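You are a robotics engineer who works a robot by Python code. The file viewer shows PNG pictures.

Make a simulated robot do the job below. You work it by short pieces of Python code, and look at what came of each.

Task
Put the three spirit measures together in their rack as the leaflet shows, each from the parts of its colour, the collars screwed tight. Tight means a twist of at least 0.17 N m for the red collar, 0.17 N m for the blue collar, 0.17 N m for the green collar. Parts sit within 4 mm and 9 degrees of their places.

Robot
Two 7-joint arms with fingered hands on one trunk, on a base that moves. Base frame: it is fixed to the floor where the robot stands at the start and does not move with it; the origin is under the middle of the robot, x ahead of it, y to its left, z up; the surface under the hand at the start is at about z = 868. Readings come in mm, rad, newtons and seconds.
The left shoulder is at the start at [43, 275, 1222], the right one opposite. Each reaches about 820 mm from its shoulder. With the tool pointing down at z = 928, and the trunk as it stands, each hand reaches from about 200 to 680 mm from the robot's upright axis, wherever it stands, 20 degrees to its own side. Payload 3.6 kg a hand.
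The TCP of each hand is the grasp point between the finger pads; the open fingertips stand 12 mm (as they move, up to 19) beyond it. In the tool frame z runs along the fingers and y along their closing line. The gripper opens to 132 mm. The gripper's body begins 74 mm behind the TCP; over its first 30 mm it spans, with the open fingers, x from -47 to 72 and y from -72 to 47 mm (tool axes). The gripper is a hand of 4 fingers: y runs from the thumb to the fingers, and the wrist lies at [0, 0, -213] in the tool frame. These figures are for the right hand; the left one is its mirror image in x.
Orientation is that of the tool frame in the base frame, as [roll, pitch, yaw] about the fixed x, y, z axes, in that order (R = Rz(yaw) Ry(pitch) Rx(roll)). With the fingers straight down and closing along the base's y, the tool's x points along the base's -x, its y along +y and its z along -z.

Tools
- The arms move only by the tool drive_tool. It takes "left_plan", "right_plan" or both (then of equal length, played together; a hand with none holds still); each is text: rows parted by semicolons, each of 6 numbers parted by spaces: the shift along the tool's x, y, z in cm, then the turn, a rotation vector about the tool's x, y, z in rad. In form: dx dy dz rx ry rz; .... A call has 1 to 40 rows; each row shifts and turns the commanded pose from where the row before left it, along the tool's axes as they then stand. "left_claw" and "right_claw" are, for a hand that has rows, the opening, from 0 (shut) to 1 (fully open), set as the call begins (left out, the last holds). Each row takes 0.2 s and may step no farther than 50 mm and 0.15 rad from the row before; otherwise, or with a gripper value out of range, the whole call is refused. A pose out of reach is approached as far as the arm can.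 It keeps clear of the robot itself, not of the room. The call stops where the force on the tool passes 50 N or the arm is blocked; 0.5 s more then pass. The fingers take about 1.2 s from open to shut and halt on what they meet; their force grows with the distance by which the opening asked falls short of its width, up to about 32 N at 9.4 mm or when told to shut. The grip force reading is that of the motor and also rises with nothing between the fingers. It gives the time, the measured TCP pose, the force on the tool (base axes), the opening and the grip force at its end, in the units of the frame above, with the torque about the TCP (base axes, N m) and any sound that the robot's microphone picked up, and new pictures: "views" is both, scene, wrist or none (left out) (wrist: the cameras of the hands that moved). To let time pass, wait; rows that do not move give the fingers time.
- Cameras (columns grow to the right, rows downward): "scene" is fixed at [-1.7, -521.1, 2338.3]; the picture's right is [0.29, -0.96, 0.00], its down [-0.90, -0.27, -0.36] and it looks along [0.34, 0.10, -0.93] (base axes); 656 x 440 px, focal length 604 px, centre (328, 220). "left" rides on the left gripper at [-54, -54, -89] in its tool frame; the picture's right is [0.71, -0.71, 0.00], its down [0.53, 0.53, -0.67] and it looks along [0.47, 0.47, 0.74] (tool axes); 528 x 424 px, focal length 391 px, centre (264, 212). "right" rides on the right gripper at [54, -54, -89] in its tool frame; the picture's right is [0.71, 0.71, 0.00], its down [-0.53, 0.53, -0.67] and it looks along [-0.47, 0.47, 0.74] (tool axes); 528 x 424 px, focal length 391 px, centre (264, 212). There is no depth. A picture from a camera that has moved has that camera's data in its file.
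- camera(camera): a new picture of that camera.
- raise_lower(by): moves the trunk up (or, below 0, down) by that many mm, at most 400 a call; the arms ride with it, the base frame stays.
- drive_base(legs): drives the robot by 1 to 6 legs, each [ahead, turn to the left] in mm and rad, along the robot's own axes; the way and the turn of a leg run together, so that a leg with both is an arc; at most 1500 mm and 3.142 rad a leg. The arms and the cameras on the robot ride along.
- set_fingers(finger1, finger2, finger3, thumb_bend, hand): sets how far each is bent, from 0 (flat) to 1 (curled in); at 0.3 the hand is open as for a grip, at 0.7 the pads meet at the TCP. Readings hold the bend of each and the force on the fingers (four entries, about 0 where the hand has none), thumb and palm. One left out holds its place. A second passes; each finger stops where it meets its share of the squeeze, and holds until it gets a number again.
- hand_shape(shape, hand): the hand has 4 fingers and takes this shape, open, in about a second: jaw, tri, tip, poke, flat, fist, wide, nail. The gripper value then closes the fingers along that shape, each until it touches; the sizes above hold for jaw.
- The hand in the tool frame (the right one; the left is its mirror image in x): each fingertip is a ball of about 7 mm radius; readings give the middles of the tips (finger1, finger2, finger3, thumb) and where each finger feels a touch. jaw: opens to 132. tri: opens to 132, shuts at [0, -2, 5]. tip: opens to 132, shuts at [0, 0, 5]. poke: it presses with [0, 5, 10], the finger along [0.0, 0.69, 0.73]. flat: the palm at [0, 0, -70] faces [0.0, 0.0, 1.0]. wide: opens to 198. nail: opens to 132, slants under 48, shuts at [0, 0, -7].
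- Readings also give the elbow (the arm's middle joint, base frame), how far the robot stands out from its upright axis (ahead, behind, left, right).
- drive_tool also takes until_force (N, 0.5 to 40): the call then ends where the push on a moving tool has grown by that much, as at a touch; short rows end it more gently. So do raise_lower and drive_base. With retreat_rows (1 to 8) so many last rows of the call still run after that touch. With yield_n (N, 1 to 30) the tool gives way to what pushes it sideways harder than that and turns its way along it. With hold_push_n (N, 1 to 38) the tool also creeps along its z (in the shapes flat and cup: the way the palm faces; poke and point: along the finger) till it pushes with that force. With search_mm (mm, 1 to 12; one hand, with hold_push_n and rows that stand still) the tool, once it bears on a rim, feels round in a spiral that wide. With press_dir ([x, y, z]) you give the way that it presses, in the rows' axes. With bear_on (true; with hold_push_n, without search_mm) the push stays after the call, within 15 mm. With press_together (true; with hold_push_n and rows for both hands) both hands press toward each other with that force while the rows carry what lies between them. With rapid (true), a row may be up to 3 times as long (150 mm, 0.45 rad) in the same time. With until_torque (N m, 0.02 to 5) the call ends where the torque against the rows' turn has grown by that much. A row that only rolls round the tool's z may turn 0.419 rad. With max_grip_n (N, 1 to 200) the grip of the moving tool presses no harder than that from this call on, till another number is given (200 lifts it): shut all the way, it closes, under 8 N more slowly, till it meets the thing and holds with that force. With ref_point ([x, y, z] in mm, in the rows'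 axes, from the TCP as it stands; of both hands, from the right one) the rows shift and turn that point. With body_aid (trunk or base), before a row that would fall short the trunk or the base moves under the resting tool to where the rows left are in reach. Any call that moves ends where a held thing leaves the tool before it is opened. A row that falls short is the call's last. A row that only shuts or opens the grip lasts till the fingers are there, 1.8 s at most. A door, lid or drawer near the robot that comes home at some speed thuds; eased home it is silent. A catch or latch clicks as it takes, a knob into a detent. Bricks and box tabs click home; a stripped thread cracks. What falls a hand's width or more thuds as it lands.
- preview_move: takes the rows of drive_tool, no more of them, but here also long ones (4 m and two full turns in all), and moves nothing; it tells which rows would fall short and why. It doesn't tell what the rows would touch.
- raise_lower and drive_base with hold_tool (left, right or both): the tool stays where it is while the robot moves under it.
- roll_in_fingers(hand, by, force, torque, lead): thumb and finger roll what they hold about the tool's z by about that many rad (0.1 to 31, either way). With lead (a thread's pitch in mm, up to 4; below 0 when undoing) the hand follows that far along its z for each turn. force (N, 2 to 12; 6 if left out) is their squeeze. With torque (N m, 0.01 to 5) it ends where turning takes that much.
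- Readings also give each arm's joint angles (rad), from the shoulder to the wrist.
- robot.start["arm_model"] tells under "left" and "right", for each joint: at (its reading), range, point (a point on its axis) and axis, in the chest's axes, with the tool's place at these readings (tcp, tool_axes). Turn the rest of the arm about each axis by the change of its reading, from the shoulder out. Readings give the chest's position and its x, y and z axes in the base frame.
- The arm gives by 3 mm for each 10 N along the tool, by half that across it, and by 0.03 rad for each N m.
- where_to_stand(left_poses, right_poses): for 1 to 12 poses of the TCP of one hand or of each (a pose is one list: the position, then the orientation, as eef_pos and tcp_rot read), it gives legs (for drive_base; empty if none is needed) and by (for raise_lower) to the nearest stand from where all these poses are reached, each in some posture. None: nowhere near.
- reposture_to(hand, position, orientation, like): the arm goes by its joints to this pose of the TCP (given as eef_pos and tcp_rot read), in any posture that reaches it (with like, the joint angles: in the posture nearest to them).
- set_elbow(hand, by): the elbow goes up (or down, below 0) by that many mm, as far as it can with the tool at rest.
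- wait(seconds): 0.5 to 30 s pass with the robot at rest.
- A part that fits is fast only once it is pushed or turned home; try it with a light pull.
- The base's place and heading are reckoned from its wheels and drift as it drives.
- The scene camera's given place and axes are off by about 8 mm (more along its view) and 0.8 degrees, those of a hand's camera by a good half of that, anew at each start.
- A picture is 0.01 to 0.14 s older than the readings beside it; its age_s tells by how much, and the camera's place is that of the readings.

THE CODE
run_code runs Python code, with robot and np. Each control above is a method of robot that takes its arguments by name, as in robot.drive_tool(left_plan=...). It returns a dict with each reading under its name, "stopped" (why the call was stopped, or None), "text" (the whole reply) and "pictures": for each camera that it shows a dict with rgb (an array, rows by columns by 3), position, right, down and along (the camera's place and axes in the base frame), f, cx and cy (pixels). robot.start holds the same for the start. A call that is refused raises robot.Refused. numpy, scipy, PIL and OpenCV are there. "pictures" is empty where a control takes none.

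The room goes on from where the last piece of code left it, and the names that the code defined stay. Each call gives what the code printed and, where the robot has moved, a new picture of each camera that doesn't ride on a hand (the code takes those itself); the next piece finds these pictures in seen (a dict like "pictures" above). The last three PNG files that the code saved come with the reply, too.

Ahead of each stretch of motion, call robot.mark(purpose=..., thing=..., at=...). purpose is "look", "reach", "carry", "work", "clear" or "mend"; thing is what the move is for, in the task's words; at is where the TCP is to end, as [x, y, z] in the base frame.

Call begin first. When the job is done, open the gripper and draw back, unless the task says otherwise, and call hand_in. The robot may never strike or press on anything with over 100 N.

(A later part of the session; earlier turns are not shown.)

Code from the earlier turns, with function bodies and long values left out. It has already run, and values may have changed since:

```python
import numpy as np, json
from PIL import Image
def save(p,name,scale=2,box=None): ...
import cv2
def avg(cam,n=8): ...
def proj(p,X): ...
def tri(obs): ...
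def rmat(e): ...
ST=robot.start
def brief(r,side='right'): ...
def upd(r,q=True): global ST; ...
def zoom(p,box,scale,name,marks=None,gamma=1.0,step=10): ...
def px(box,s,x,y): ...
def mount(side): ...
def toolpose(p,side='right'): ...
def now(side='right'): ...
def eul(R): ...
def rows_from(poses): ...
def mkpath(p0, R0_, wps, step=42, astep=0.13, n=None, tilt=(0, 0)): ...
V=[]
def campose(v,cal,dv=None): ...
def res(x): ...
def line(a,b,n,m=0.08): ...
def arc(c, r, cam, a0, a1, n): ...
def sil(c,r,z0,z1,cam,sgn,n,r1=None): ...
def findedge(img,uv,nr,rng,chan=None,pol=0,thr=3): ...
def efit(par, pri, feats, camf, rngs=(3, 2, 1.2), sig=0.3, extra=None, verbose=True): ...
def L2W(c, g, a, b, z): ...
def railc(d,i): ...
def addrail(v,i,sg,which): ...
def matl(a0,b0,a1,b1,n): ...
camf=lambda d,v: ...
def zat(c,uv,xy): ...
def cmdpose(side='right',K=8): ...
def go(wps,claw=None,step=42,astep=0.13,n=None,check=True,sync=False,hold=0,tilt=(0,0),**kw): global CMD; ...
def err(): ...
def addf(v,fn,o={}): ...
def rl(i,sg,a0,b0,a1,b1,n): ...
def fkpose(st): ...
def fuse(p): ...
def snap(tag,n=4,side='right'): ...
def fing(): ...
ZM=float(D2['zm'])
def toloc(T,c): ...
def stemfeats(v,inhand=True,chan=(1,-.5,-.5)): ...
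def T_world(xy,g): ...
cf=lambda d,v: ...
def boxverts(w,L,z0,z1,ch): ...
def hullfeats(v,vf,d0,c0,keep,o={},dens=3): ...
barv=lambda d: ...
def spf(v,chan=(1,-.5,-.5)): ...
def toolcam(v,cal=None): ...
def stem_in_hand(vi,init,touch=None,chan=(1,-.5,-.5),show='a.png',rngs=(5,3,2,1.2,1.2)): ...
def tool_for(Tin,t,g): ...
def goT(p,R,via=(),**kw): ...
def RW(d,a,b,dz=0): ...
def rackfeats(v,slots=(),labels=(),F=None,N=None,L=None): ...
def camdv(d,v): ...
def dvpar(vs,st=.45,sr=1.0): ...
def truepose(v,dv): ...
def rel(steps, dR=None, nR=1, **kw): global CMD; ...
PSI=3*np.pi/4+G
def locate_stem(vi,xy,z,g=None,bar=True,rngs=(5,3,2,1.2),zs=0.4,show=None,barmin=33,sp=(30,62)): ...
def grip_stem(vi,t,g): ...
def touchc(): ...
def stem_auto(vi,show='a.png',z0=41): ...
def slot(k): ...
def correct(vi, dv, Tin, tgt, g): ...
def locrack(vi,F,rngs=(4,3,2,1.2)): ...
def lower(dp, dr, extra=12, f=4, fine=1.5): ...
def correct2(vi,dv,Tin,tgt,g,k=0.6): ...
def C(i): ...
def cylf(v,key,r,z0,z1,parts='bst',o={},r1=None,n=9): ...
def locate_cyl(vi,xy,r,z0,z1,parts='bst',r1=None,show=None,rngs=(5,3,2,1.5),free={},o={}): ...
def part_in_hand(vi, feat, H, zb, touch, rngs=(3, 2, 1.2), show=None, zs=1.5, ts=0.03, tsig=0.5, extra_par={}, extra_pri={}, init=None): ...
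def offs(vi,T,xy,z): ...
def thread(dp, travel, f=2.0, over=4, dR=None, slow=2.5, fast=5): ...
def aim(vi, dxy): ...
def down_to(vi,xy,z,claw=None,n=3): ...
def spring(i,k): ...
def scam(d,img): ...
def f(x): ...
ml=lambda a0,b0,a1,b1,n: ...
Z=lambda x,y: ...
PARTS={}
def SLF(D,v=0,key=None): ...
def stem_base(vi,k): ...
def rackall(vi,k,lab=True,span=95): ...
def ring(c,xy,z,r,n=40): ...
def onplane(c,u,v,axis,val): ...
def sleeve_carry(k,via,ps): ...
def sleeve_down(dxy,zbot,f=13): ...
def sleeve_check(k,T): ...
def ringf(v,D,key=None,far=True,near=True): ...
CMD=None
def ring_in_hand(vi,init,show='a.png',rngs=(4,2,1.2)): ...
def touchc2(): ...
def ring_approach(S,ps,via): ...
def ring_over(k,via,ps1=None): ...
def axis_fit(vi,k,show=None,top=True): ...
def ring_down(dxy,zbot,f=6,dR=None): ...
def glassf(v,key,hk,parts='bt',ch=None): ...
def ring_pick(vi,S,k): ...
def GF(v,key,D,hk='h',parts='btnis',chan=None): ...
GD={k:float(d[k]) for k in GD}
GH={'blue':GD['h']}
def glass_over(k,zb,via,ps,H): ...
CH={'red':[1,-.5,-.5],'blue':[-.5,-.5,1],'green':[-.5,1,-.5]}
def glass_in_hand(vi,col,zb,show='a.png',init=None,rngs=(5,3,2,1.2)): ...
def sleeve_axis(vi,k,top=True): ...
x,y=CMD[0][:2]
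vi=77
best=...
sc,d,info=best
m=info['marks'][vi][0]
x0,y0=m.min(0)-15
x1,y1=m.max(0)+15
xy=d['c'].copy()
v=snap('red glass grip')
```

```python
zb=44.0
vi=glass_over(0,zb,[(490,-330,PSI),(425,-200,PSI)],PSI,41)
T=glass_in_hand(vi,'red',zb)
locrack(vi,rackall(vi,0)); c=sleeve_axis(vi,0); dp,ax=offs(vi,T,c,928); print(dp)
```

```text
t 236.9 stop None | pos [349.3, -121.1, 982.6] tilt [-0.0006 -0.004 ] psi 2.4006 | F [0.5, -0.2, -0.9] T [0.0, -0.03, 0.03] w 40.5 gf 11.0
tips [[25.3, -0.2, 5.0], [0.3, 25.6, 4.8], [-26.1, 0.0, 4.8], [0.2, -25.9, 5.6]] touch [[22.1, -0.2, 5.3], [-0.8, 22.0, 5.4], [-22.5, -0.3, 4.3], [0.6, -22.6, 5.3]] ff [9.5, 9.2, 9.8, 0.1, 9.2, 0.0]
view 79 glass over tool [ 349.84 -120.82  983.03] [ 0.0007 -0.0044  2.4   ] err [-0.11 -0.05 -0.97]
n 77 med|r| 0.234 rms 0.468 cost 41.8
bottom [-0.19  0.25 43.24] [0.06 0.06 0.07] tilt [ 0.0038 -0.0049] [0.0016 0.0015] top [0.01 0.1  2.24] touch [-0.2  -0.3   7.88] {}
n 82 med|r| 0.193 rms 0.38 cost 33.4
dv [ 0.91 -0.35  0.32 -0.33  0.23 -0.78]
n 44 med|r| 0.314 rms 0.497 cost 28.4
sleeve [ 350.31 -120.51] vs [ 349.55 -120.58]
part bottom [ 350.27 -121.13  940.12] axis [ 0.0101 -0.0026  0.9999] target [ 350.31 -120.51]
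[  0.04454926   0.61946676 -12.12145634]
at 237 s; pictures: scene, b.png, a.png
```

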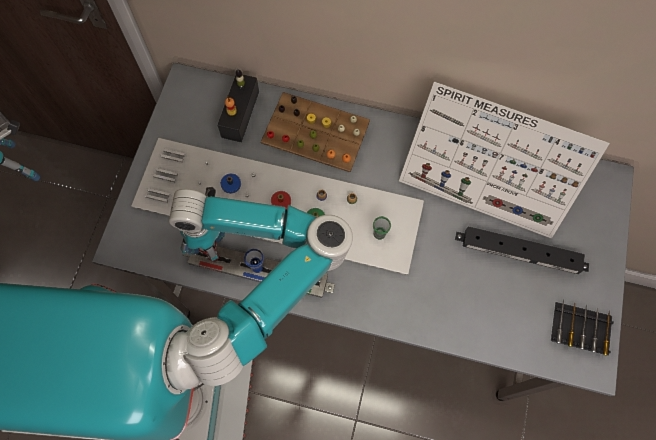

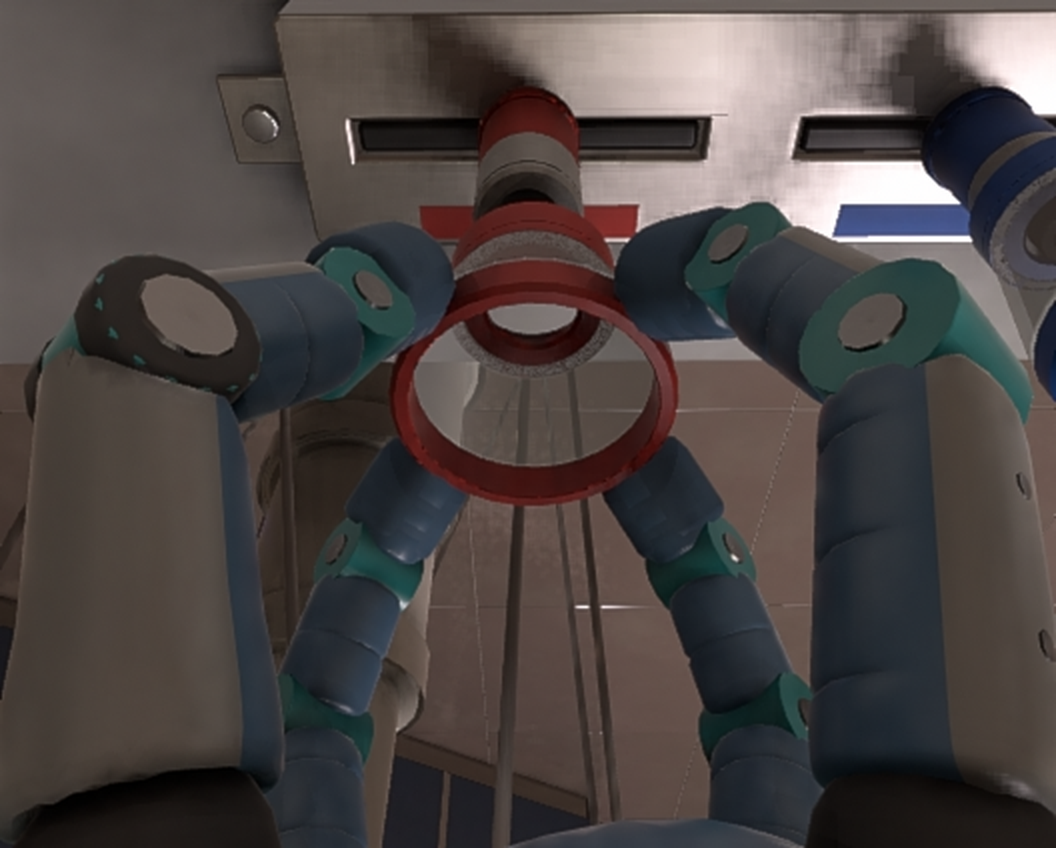

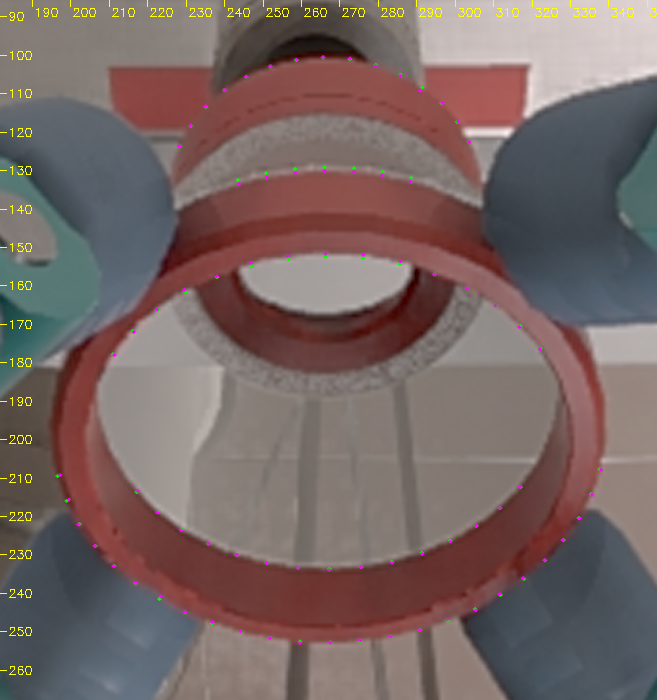

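```python
r=rel([(0.0,0.45,-7),(0,0.15,-5.5)])
v=snap('glass near'); vi=len(V)-1; save(v,'b.png',2)
T=glass_in_hand(vi,'red',43.3,show=None)
locrack(vi,rackall(vi,0)); c=sleeve_axis(vi,0); dp,ax=offs(vi,T,c,910); print(dp)
```

```text
t 237.6 stop None | pos [350.5, -119.6, 970.2] tilt [ 0.0006 -0.005 ] psi 2.4006 | F [0.1, 0.1, -0.2] T [0.0, -0.04, -0.01] w 40.5 gf 11.5
view 80 glass near tool [ 350.23 -119.72  970.24] [ 0.0014 -0.0049  2.4005] err [ 0.28  0.46 -1.26]
n 76 med|r| 0.209 rms 0.462 cost 41.4
bottom [-0.22  0.33 43.29] [0.06 0.06 0.07] tilt [ 0.0053 -0.0045] [0.0017 0.0015] top [-0.03  0.11  2.29] touch [ 0.1  -0.35  7.4 ] {}
n 64 med|r| 0.204 rms 0.335 cost 28.8
dv [ 0.18 -0.92  1.84 -0.76  0.35 -1.05]
n 44 med|r| 0.29 rms 0.574 cost 31.5
sleeve [ 350.18 -120.41] vs [ 349.55 -120.58]
part bottom [ 349.81 -120.67  928.8 ] axis [ 0.0119 -0.0007  0.9999] target [ 350.18 -120.41]
[  0.36928697   0.26391257 -18.79834631]
at 238 s; pictures: scene, b.png
```

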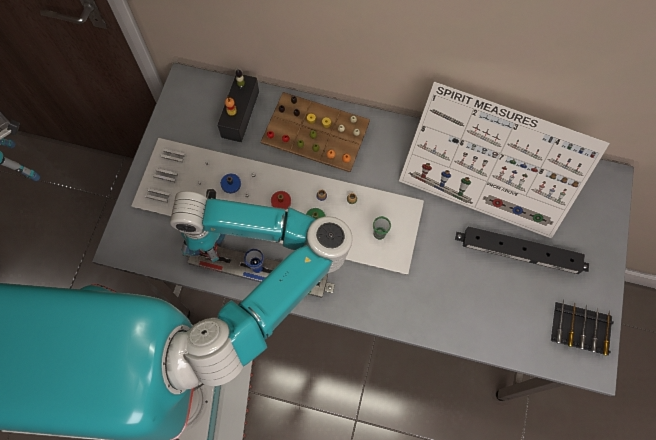

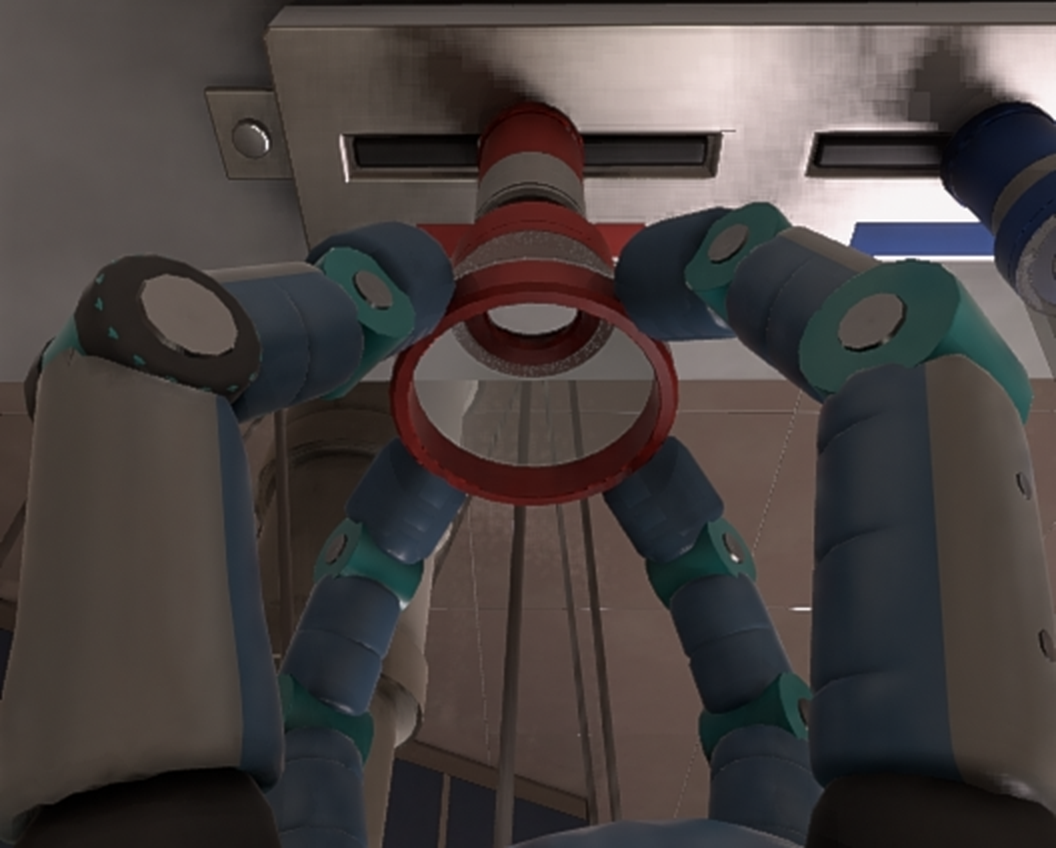

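```python
robot.mark(purpose='work',thing='red glass',at=[350.3,-120,952])
r=rel([(0.3,0.3,-2)]+[(0,0,-2.5)]*3+[(0,0,-1.5)]*12,until_force=13); fing()
v=snap('glass on'); vi=len(V)-1; save(v,'b.png',2)
T=glass_in_hand(vi,'red',42,show=None)
locrack(vi,rackall(vi,0)); dp,ax=offs(vi,T,c,910); print(dp)
```

```text
t 241.2 stop stopped in row 15 (right hand): the force on the tool changed by as much as was asked; the commanded pose now lies on the row's line, as far along as the tool got | pos [351.2, -119.4, 952.5] tilt [-0.0006 -0.004 ] psi 2.4006 | F [-0.8, 0.1, 3.2] T [-0.04, -0.02, 0.0] w 40.5 gf 10.9
  > heard: snap
  > stopped in row 15 (right hand): the force on the tool changed by as much as was asked; the commanded pose now lies on the row's line, as far along as the tool got
tips [[25.3, -0.2, 5.0], [0.3, 25.6, 4.8], [-26.1, 0.0, 4.8], [0.2, -25.9, 5.6]] touch [[22.3, -0.7, 4.8], [-0.6, 22.3, 4.4], [-23.3, -0.6, 5.4], [-0.1, -22.0, 4.9]] ff [10.6, 10.1, 9.4, 0.1, 9.9, 0.0]
view 81 glass on tool [ 350.43 -118.42  952.7 ] [ 0.0002 -0.0042  2.4009] err None
n 77 med|r| 0.205 rms 0.389 cost 34.3
bottom [-0.19  0.79 43.06] [0.06 0.06 0.07] tilt [0.0102 0.0048] [0.0015 0.0015] top [-0.39  0.37  2.06] touch [-0.5   0.15  7.68] {}
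n 55 med|r| 0.193 rms 0.511 cost 32.4
dv [ 0.51 -0.63  0.13 -0.22 -0.24 -0.81]
part bottom [ 350.14 -119.4   909.77] axis [0.0063 0.0084 0.9999] target [ 350.18 -120.41]
[ 0.03645938 -1.00553834  0.22886057]
at 241 s; pictures: scene, b.png
```

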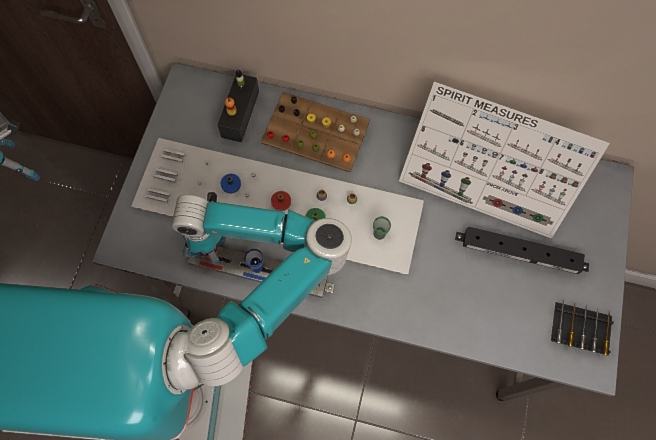

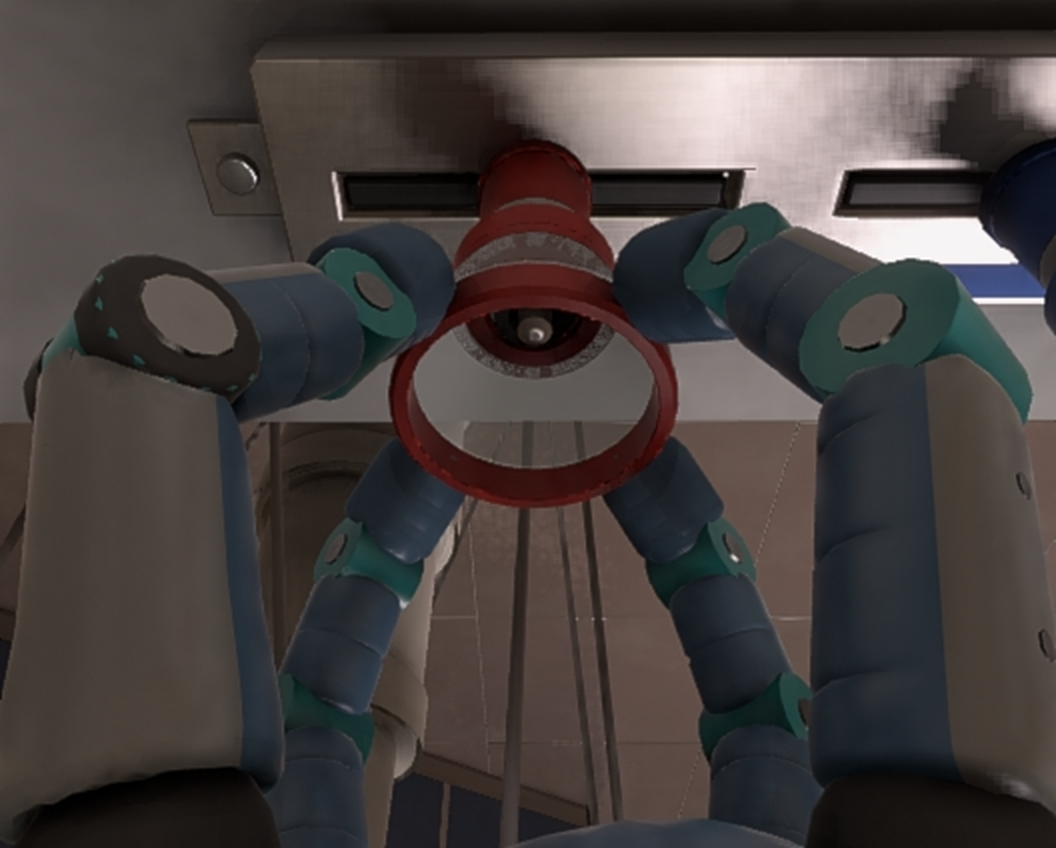

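```python
robot.mark(purpose='clear',thing='red glass',at=[350.3,-120,990])
r=rel([(0,0,0)]*2,claw=0.52)
xy=np.array([535.2,-504.6])
robot.mark(purpose='reach',thing='green glass',at=[*xy,937])
x,y=CMD[0][:2]
r=go([(x,y,974,PSI),(x+14,y-6,992,PSI),(440,-220,1000,PSI),(505,-400,998,PSI),(xy[0]-3,xy[1]+14,988,PSI),(xy[0],xy[1],976,PSI)],step=42)
v=snap('green glass hover'); vi=len(V)-1; save(v,'b.png',2)
best=None
for h0 in (64,68,72,76):
    D=dict(GD,h=h0)
    par=dict(c=xy.copy(),h=float(h0),rt=GD['rt'],rb=GD['rb'])
    pri=dict(c=(par['c'].copy(),3),h=(h0,4),rt=(GD['rt'],.15),rb=(GD['rb'],.15))
    d,info=efit(par,pri,GF(vi,'c',D,chan=CH['green']),lambda d,v:C(v),rngs=(7,5,3,2,1.2))
    print({k:np.round(x,2) for k,x in d.items()})
    sc=np.median(np.abs(np.concatenate(info['r'])))
    if best is None or sc<best[0]: best=(sc,d,info)
sc,d,info=best
m=info['marks'][vi][0]; x0,y0=m.min(0)-15; x1,y1=m.max(0)+15
zoom(V[vi],(x0,y0,x1,y1),4.5,'a.png',info['marks'][vi],0.7);
```

```text
t 242.8 stop None | pos [350.7, -119.8, 951.3] tilt [-0.0006 -0.005 ] psi 2.4006 | F [-0.1, -1.0, -0.3] T [-0.01, 0.03, 0.0] w 68.8 gf 0.0
  > right_mean force: [0.05, -0.14, 1.26]
t 245.8 stop None | pos [535.7, -505.1, 976.1] tilt [ 0.0006 -0.007 ] psi 2.4006 | F [-0.4, -0.1, 0.5] T [-0.03, 0.02, -0.03] w 68.8 gf 0.1
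view 82 green glass hover tool [ 535.59 -504.69  976.57] [ 0.0007 -0.0073  2.4013] err [ 0.39 -0.09  0.57]
n 80 med|r| 0.135 rms 0.188 cost 15.7
{'c': array([ 535.7 , -504.72]), 'h': np.float64(70.28), 'rt': np.float64(22.1), 'rb': np.float64(15.39)}
n 80 med|r| 0.134 rms 0.187 cost 14.6
{'c': array([ 535.71, -504.72]), 'h': np.float64(70.29), 'rt': np.float64(22.09), 'rb': np.float64(15.38)}
n 80 med|r| 0.134 rms 0.187 cost 14.5
{'c': array([ 535.71, -504.72]), 'h': np.float64(70.3), 'rt': np.float64(22.09), 'rb': np.float64(15.38)}
n 28 med|r| 0.121 rms 0.352 cost 9.9
{'c': array([ 535.59, -504.72]), 'h': np.float64(77.15), 'rt': np.float64(22.39), 'rb': np.float64(15.47)}
at 246 s; pictures: scene, b.png, a.png
```

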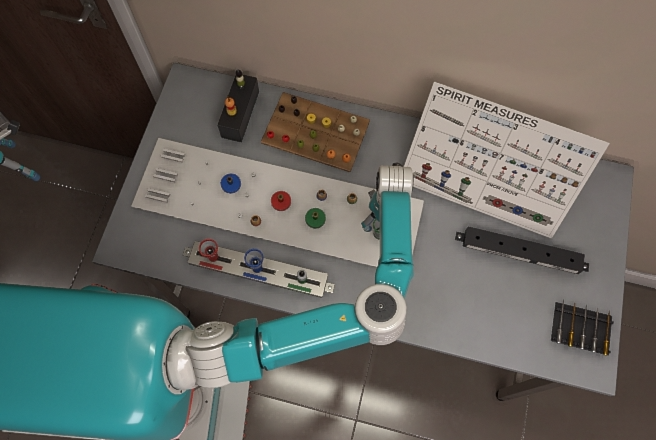

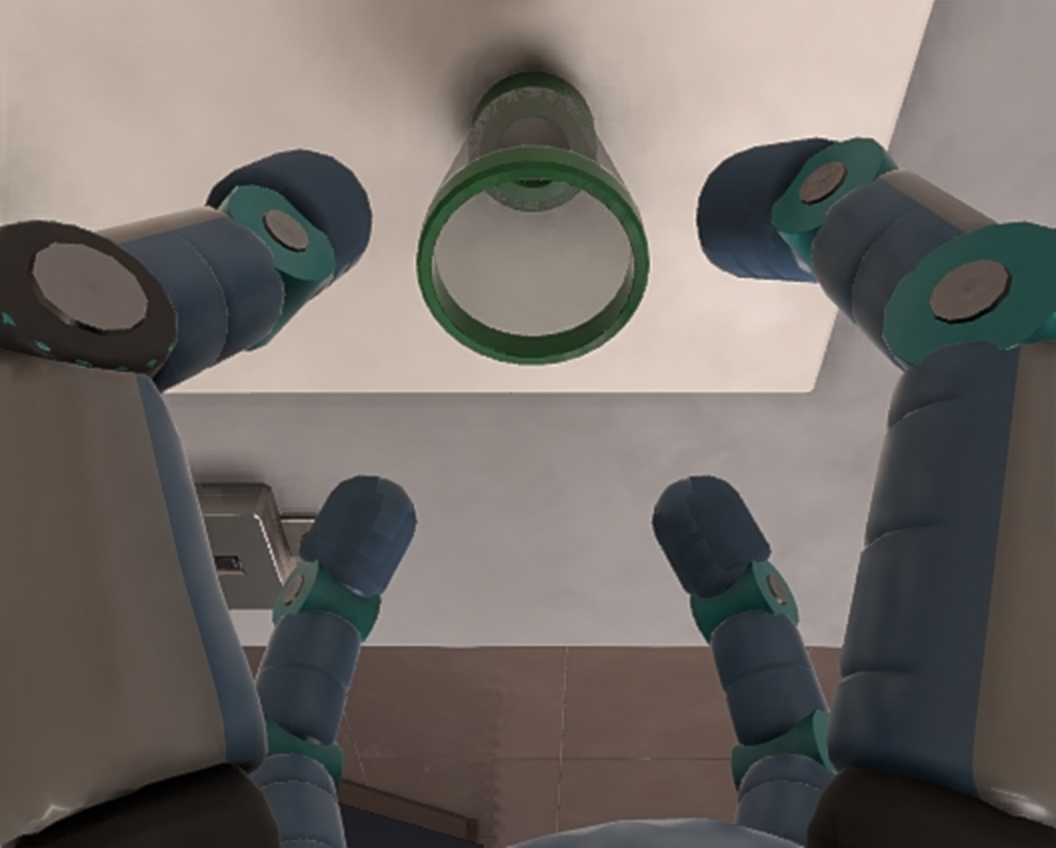

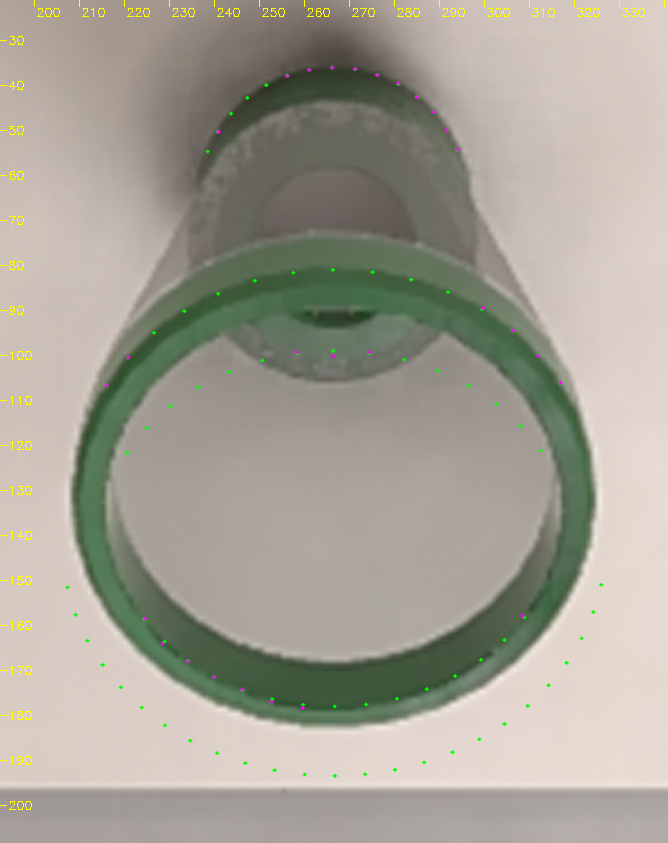

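```python
GH['green']=70.4; xy=np.array([535.7,-504.7])
r=down_to(82,xy,ZM+70.4+2.6,claw=0.42)
r=rel([(0,0,0)],claw=0,max_grip_n=11); fing()
v=snap('green glass grip')
T=glass_in_hand(len(V)-1,'green',70.4+2.6,show=None)
assert 38<ST['right_width']<44
zb=float(T[0][2])
vi=glass_over(2,zb,[(450,-430,PSI)],PSI,70)
T=glass_in_hand(vi,'green',zb-0.7)
locrack(vi,rackall(vi,2)); c=sleeve_axis(vi,2); dp,ax=offs(vi,T,c,928); print(dp)
```

```text
t 246.9 stop None | pos [537.3, -504.5, 937.2] tilt [ 0.0016 -0.003 ] psi 2.4006 | F [0.4, -0.4, -1.0] T [0.0, -0.02, 0.0] w 54.0 gf 0.1
t 248.0 stop None | pos [537.3, -504.5, 937.7] tilt [ 0.0004 -0.003 ] psi 2.4006 | F [-0.2, -0.1, -0.2] T [0.0, -0.02, 0.0] w 39.7 gf 10.5
  > right_mean force: [0.1, -0.02, 0.4]
tips [[26.5, 0.0, 4.9], [-0.3, 26.7, 4.7], [-26.4, -0.1, 4.7], [-0.2, -26.3, 5.3]] touch [[22.0, -0.5, 5.0], [-1.4, 22.9, 4.7], [-21.8, 0.3, 5.2], [1.5, -22.4, 4.6]] ff [8.8, 8.1, 8.5, 0.1, 9.0, 0.1]
view 83 green glass grip tool [ 536.72 -504.22  937.99] [ 0.0015 -0.0046  2.4009] err [ 0.82  0.8  -0.38]
n 69 med|r| 0.174 rms 0.379 cost 25.7
bottom [-0.5   0.78 72.78] [0.06 0.08 0.07] tilt [ 0.0028 -0.0081] [0.0011 0.001 ] top [0.07 0.59 2.38] touch [0.1  0.25 7.68] {}
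t 250.5 stop None | pos [358.8, -351.3, 1014.1] tilt [ 0.0006 -0.004 ] psi 2.3986 | F [0.5, 0.0, -0.7] T [-0.01, 0.01, -0.01] w 39.5 gf 11.2
tips [[26.5, 0.0, 4.9], [-0.3, 26.7, 4.7], [-26.4, -0.1, 4.7], [-0.2, -26.3, 5.3]] touch [[22.1, 0.3, 5.2], [0.7, 22.6, 5.3], [-22.7, -0.5, 5.3], [0.1, -21.9, 4.8]] ff [10.3, 9.8, 10.2, 0.0, 10.1, 0.0]
view 84 glass over tool [ 358.93 -351.35 1014.15] [ 0.0005 -0.0036  2.3994] err [-1.77  0.28  1.38]
n 72 med|r| 0.177 rms 0.37 cost 25.3
bottom [-0.02  0.43 72.14] [0.07 0.06 0.07] tilt [-0.0002 -0.0028] [0.0009 0.0011] top [0.17 0.44 1.74] touch [-0.3   0.35  7.95] {}
n 61 med|r| 0.197 rms 0.325 cost 26.6
dv [ 1.61 -1.03  0.82 -0.38 -0.29 -1.47]
n 45 med|r| 0.193 rms 0.393 cost 19.0
sleeve [ 360.65 -351.49] vs [ 360.3  -351.42]
part bottom [ 360.04 -352.56  942.84] axis [ 0.0047 -0.0038  1.    ] target [ 360.65 -351.49]
[  0.60944142   1.06436086 -14.83691485]
at 250 s; pictures: scene, b.png, a.png
```

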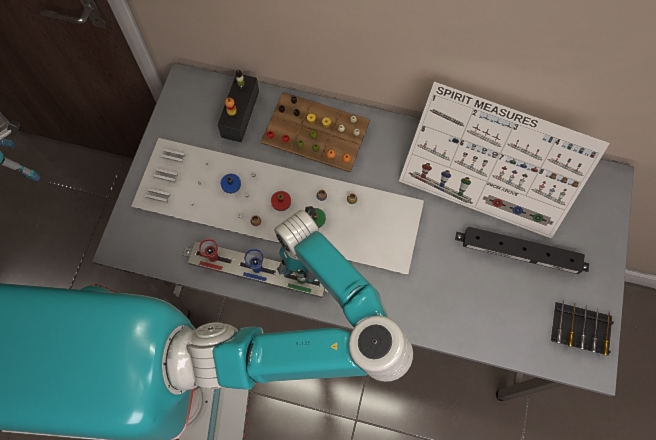

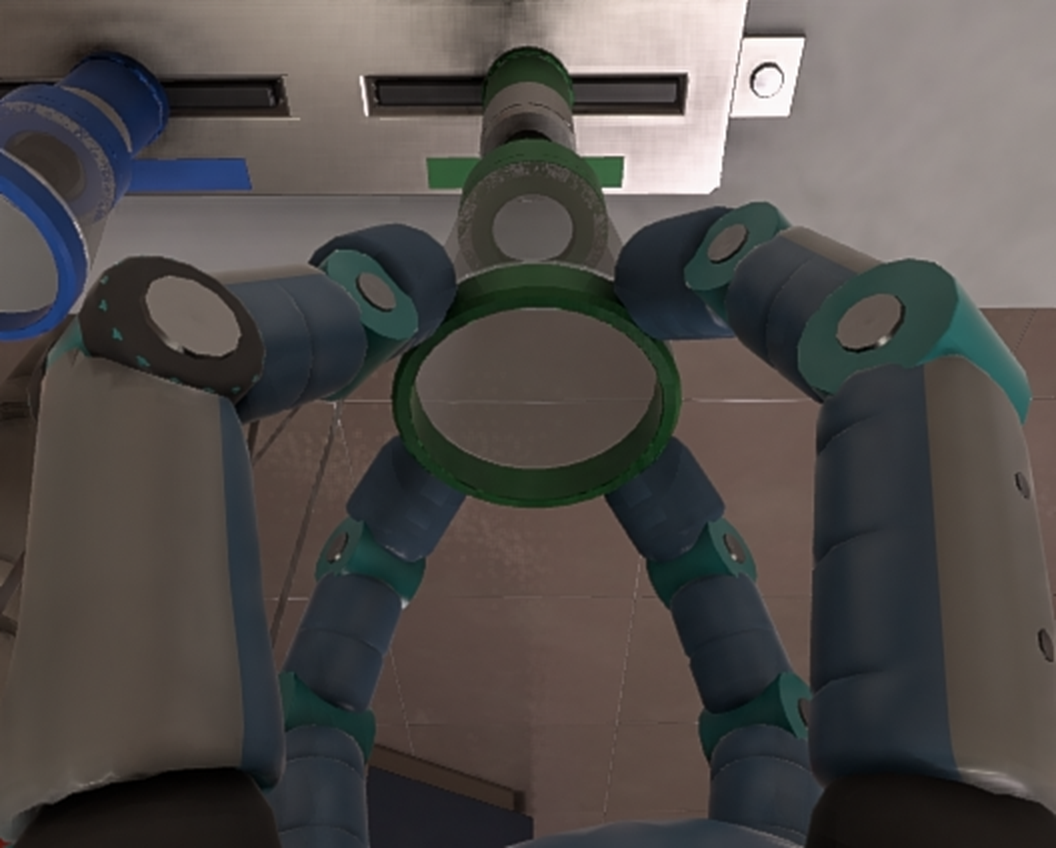

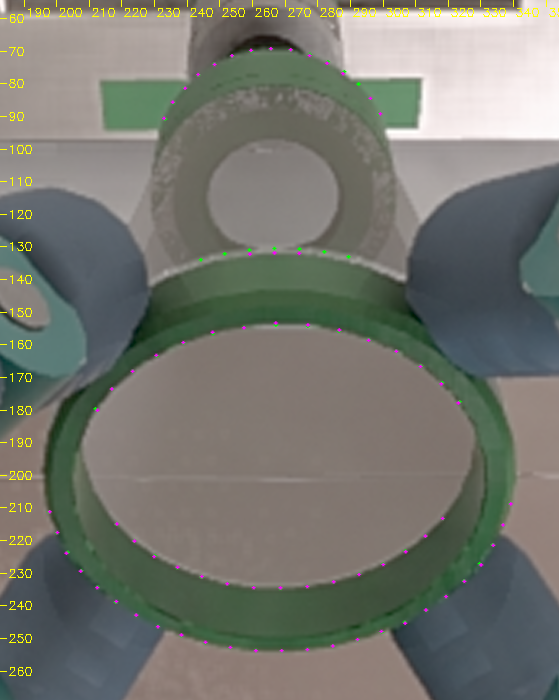

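```python
r=rel([(0.35,0.4,-7),(0.1,0.15,-5.5)])
v=snap('glass near'); vi=len(V)-1; save(v,'b.png',2)
T=glass_in_hand(vi,'green',72.2,show=None)
locrack(vi,rackall(vi,2)); c=sleeve_axis(vi,2); dp,ax=offs(vi,T,c,910); print(dp)
```

```text
t 251.2 stop None | pos [361.6, -351.9, 999.9] tilt [ 0.0006 -0.005 ] psi 2.3986 | F [-0.7, -0.4, -0.6] T [-0.01, 0.02, 0.02] w 39.5 gf 11.2
view 85 glass near tool [ 361.39 -351.03 1000.65] [ 0.0017 -0.0038  2.3998] err [0.24 0.04 0.37]
n 70 med|r| 0.125 rms 0.314 cost 19.5
bottom [-0.24  0.55 72.2 ] [0.06 0.06 0.07] tilt [ 0.0013 -0.0063] [0.001 0.001] top [0.21 0.46 1.8 ] touch [-0.1   0.6   7.87] {}
n 58 med|r| 0.177 rms 0.318 cost 19.3
dv [ 0.8  -0.59  0.37  0.33 -0.02 -0.16]
n 44 med|r| 0.298 rms 0.429 cost 24.1
sleeve [ 360.53 -351.47] vs [ 360.3  -351.42]
part bottom [ 361.36 -351.75  928.82] axis [ 0.0095 -0.0049  0.9999] target [ 360.53 -351.47]
[ -0.82566915   0.27513384 -18.82488541]
at 251 s; pictures: scene, b.png
```

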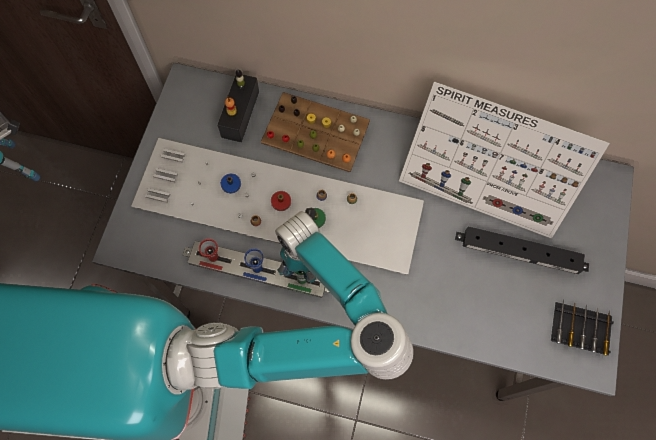

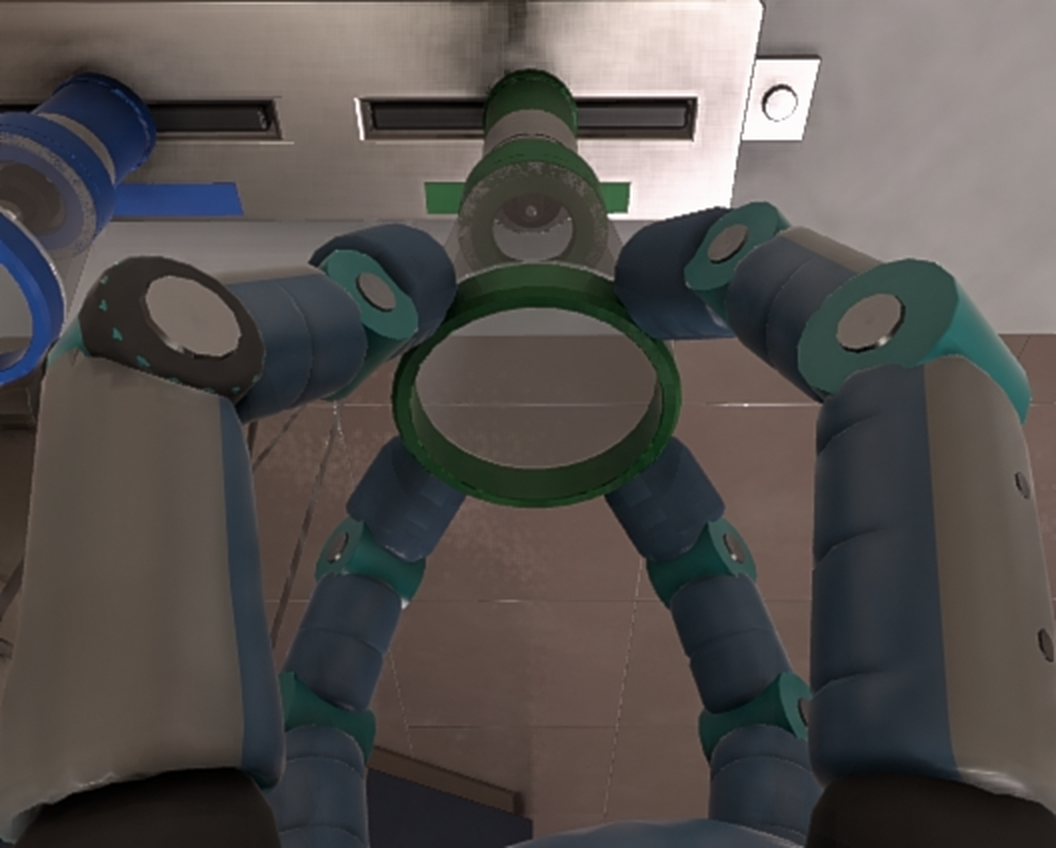

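```python
robot.mark(purpose='work',thing='green glass',at=[360.5,-351.4,981])
r=rel([(-0.6,0.2,-2)]+[(0,0,-2.5)]*3+[(0,0,-1.5)]*12,until_force=13); fing()
v=snap('glass on'); vi=len(V)-1; save(v,'b.png',2)
T=glass_in_hand(vi,'green',72,show=None)
locrack(vi,rackall(vi,2)); dp,ax=offs(vi,T,c,910); print(dp)
```

```text
t 254.9 stop stopped in row 16 (right hand): the force on the tool changed by as much as was asked; the commanded pose now lies on the row's line, as far along as the tool got | pos [362.6, -350.7, 981.2] tilt [ 0.0006 -0.004 ] psi 2.4006 | F [0.8, -0.7, 4.6] T [0.04, -0.01, -0.01] w 39.9 gf 11.0
  > heard: snap
  > stopped in row 16 (right hand): the force on the tool changed by as much as was asked; the commanded pose now lies on the row's line, as far along as the tool got
tips [[26.5, 0.0, 4.9], [-0.3, 26.7, 4.7], [-26.4, -0.1, 4.7], [-0.2, -26.3, 5.3]] touch [[21.5, 0.3, 5.8], [-0.9, 22.3, 3.9], [-22.0, 0.0, 5.2], [0.5, -21.4, 5.3]] ff [11.7, 11.1, 11.4, 0.1, 11.1, 0.0]
view 86 glass on tool [ 362.   -350.46  981.58] [ 0.0012 -0.0035  2.4006] err None
n 61 med|r| 0.143 rms 0.238 cost 13.8
bottom [-0.63  1.05 71.49] [0.11 0.1  0.09] tilt [ 0.0111 -0.0114] [0.0012 0.0013] top [0.17 0.27 1.1 ] touch [-0.25  0.45  7.85] {}
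n 71 med|r| 0.192 rms 0.376 cost 29.5
dv [ 0.17 -0.77 -0.26 -0.06 -0.02 -1.4 ]
part bottom [ 360.75 -351.47  909.83] axis [ 0.0193 -0.001   0.9998] target [ 360.53 -351.47]
[-0.22215387  0.00054591  0.16503249]
at 255 s; pictures: scene, b.png
```

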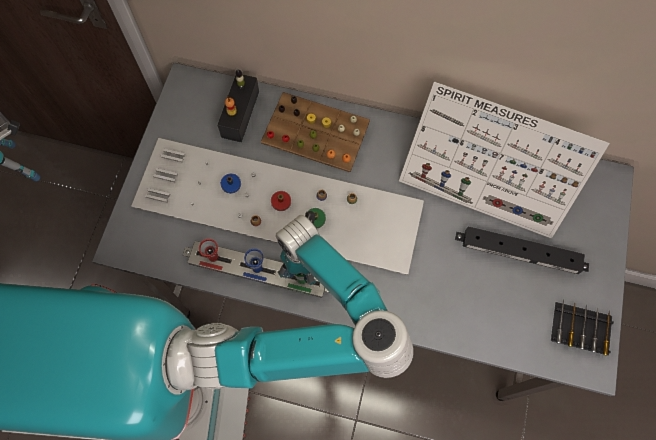

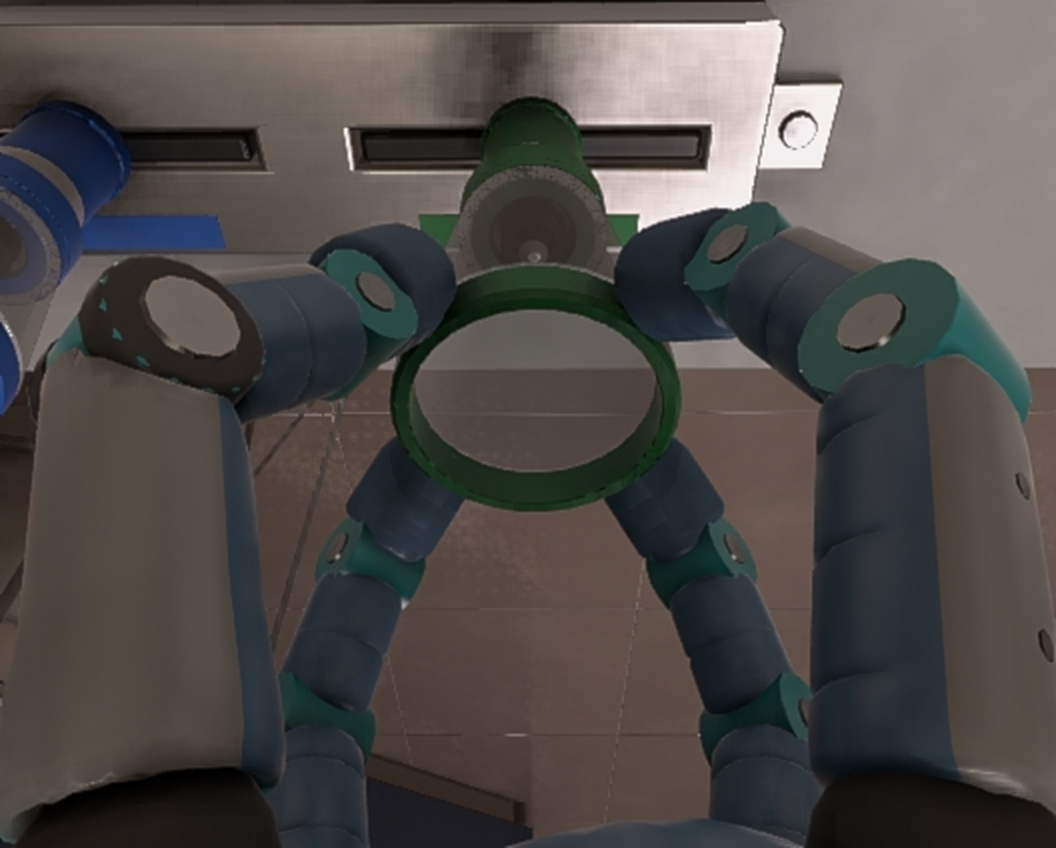

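```python
print([(i,V[i]['tag']) for i in range(len(V))])
p=avg('scene',16)
zoom(p,(395,75,615,245),5,'a.png',None,1.0,step=0);
```

```text
[(0, 'start'), (1, 'turned'), (2, 'approach1'), (3, 'approach2'), (4, 'approach3'), (5, 'red stem pre'), (6, 'red stem grip'), (7, 'red lifted'), (8, 'after turn back'), (9, 'red slot 1'), (10, 'red slot 2'), (11, 'red in'), (12, 'blue stem 1'), (13, 'blue grip'), (14, 'blue slot 1'), (15, 'blue slot 2'), (16, 'blue in'), (17, 'green stem 1'), (18, 'green grip'), (19, 'green slot 1'), (20, 'green slot 2'), (21, 'green in'), (22, 'green mend'), (23, 'green placed'), (24, 'spring0 above'), (25, 'spring0 pre'), (26, 'spring0 grip'), (27, 'spring0 over red'), (28, 'spring on red'), (29, 'spring above'), (30, 'spring over'), (31, 'spring on blue'), (32, 'spring above'), (33, 'spring over'), (34, 'spring on green'), (35, 'green sleeve above'), (36, 'green sleeve grip'), (37, 'green sleeve over'), (38, 'green sleeve on'), (39, 'green sleeve on'), (40, 'green sleeve on'), (41, 'green sleeve push'), (42, 'green sleeve home'), (43, 'green sleeve placed'), (44, 'red sleeve above'), (45, 'sleeve over'), (46, 'sleeve home'), (47, 'blue sleeve above'), (48, 'sleeve over'), (49, 'sleeve home'), (50, 'ring0 above'), (51, 'ring0 down'), (52, 'ring0 grip'), (53, 'ring0 lifted'), (54, 'nail open'), (55, 'nail above ring0'), (56, 'nail pre'), (57, 'nail grip'), (58, 'ring0 lifted'), (59, 'ring0 over green'), (60, 'ring0 on'), (61, 'ring above'), (62, 'nail pre'), (63, 'ring lifted'), (64, 'ring over'), (65, 'ring1 on'), (66, 'ring above'), (67, 'nail pre'), (68, 'ring lifted'), (69, 'ring over'), (70, 'ring2 on'), (71, 'red ring placed'), (72, 'blue glass above'), (73, 'blue glass grip'), (74, 'glass over'), (75, 'glass near'), (76, 'glass on'), (77, 'red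 glass hover'), (78, 'red glass grip'), (79, 'glass over'), (80, 'glass near'), (81, 'glass on'), (82, 'green glass hover'), (83, 'green glass grip'), (84, 'glass over'), (85, 'glass near'), (86, 'glass on')]
at 255 s; pictures: a.png
```

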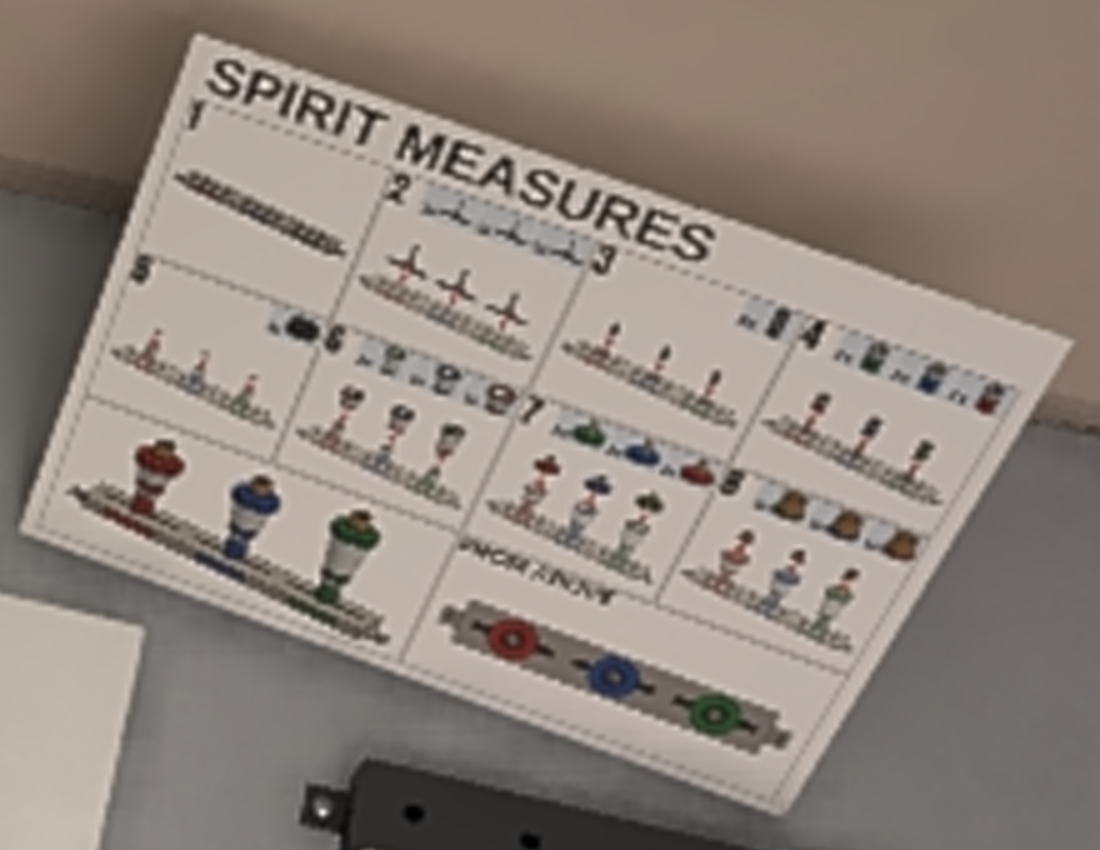

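```python
res=[]
for nm in ('collar red','collar green','collar blue'):
    for i in range(len(V)):
        if V[i].get('side','right')!='right': continue
        try: c=C(i)
        except Exception: continue
        P=np.array([[*PARTS[nm],ZM+12]]); d=(P[0]-c['position'])@np.array(c['along'])
        if d<30: continue
        uv=proj(c,P)[0]
        if 20<uv[0]<508 and 20<uv[1]<400: res.append((nm,i,uv.round(0),round(d)))
for r_ in res: print(r_)
tiles=[]
for nm,i,uv,d in res:
    if d>330: continue
    s=391*48/d
    w=zoom(V[i],(uv[0]-s,uv[1]-s,uv[0]+s,uv[1]+s),100/s,None,None,0.7,step=0); w=cv2.resize(w,(200,200)); cv2.putText(w,'%s %d'%(nm[7:],i),(3,14),0,0.5,(255,255,0),1); tiles.append(w)
tiles=tiles[:42]
while len(tiles)%7: tiles.append(np.zeros((200,200,3),np.uint8))
Image.fromarray(np.vstack([np.hstack(tiles[k:k+7]) for k in range(0,len(tiles),7)])).save('a.png')
```

```text
('collar red', 0, array([243., 183.]), 433)
('collar red', 55, array([ 58., 296.]), 204)
('collar red', 56, array([ 37., 364.]), 180)
('collar red', 57, array([ 29., 379.]), 174)
('collar red', 58, array([ 55., 326.]), 194)
('collar green', 0, array([180., 113.]), 377)
('collar green', 47, array([ 91., 343.]), 296)
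('collar green', 55, array([120., 154.]), 146)
('collar green', 56, array([ 87., 222.]), 121)
('collar green', 57, array([ 78., 239.]), 114)
('collar green', 58, array([108., 182.]), 135)
('collar green', 66, array([405., 361.]), 259)
('collar green', 68, array([418., 398.]), 240)
('collar green', 77, array([ 69., 105.]), 173)
('collar green', 78, array([ 35., 155.]), 144)
('collar blue', 0, array([320., 249.]), 504)
('collar blue', 1, array([261., 148.]), 403)
('collar blue', 8, array([435.,  72.]), 217)
('collar blue', 29, array([498.,  82.]), 137)
('collar blue', 32, array([442., 205.]), 177)
at 255 s; pictures: a.png
```

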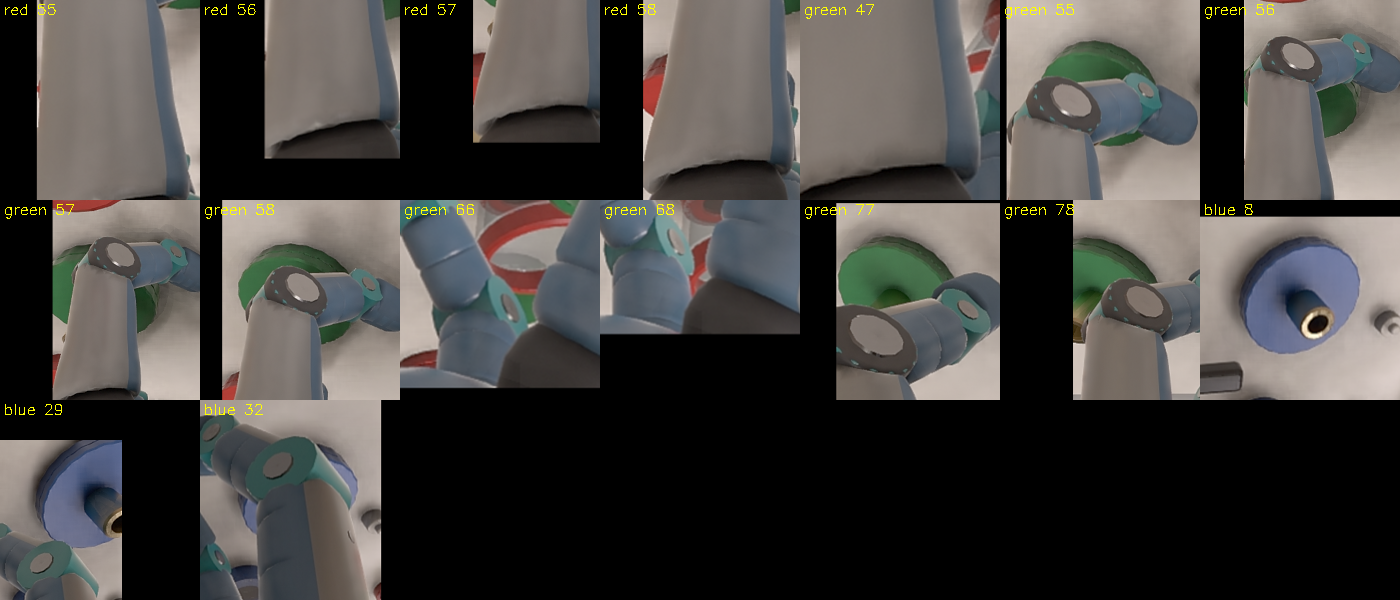

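```python
robot.mark(purpose='clear',thing='green glass',at=[361,-351,1010])
r=rel([(0,0,0)]*2,claw=0.6)
xy=PARTS['collar green']; P2=PSI+np.pi/2
robot.mark(purpose='reach',thing='green collar',at=[*xy,881])
x,y=CMD[0][:2]
r=go([(x,y,1003,PSI),(x+14,y+1,1016,PSI+.15),(450,-342,1005,PSI+.75),(xy[0]-12,xy[1]-1,960,P2-.15),(xy[0],xy[1],926,P2)],step=36,astep=0.14)
v=snap('green collar hover'); vi=len(V)-1; save(v,'b.png',2); print(ST['right_joint angles'])
```

```text
t 256.9 stop None | pos [362.9, -351.0, 980.7] tilt [ 0.0006 -0.004 ] psi 2.3986 | F [-0.9, -0.5, 0.8] T [-0.01, 0.03, -0.01] w 78.3 gf 0.0
  > right_mean force: [-0.02, 0.08, 1.07]
t 260.0 stop None | pos [526.1, -333.1, 926.5] tilt [-0.0026  0.    ] psi -2.3126 | F [0.0, 0.0, -0.5] T [-0.03, 0.01, 0.0] w 78.1 gf 0.0
view 87 green collar hover tool [ 525.88 -332.96  926.78] [-0.0025  0.0001  3.9717] err [-0.2   1.76  0.78]
[0.801, 1.295, -0.848, 1.709, -1.7, 1.489, -1.637]
at 260 s; pictures: scene, b.png
```

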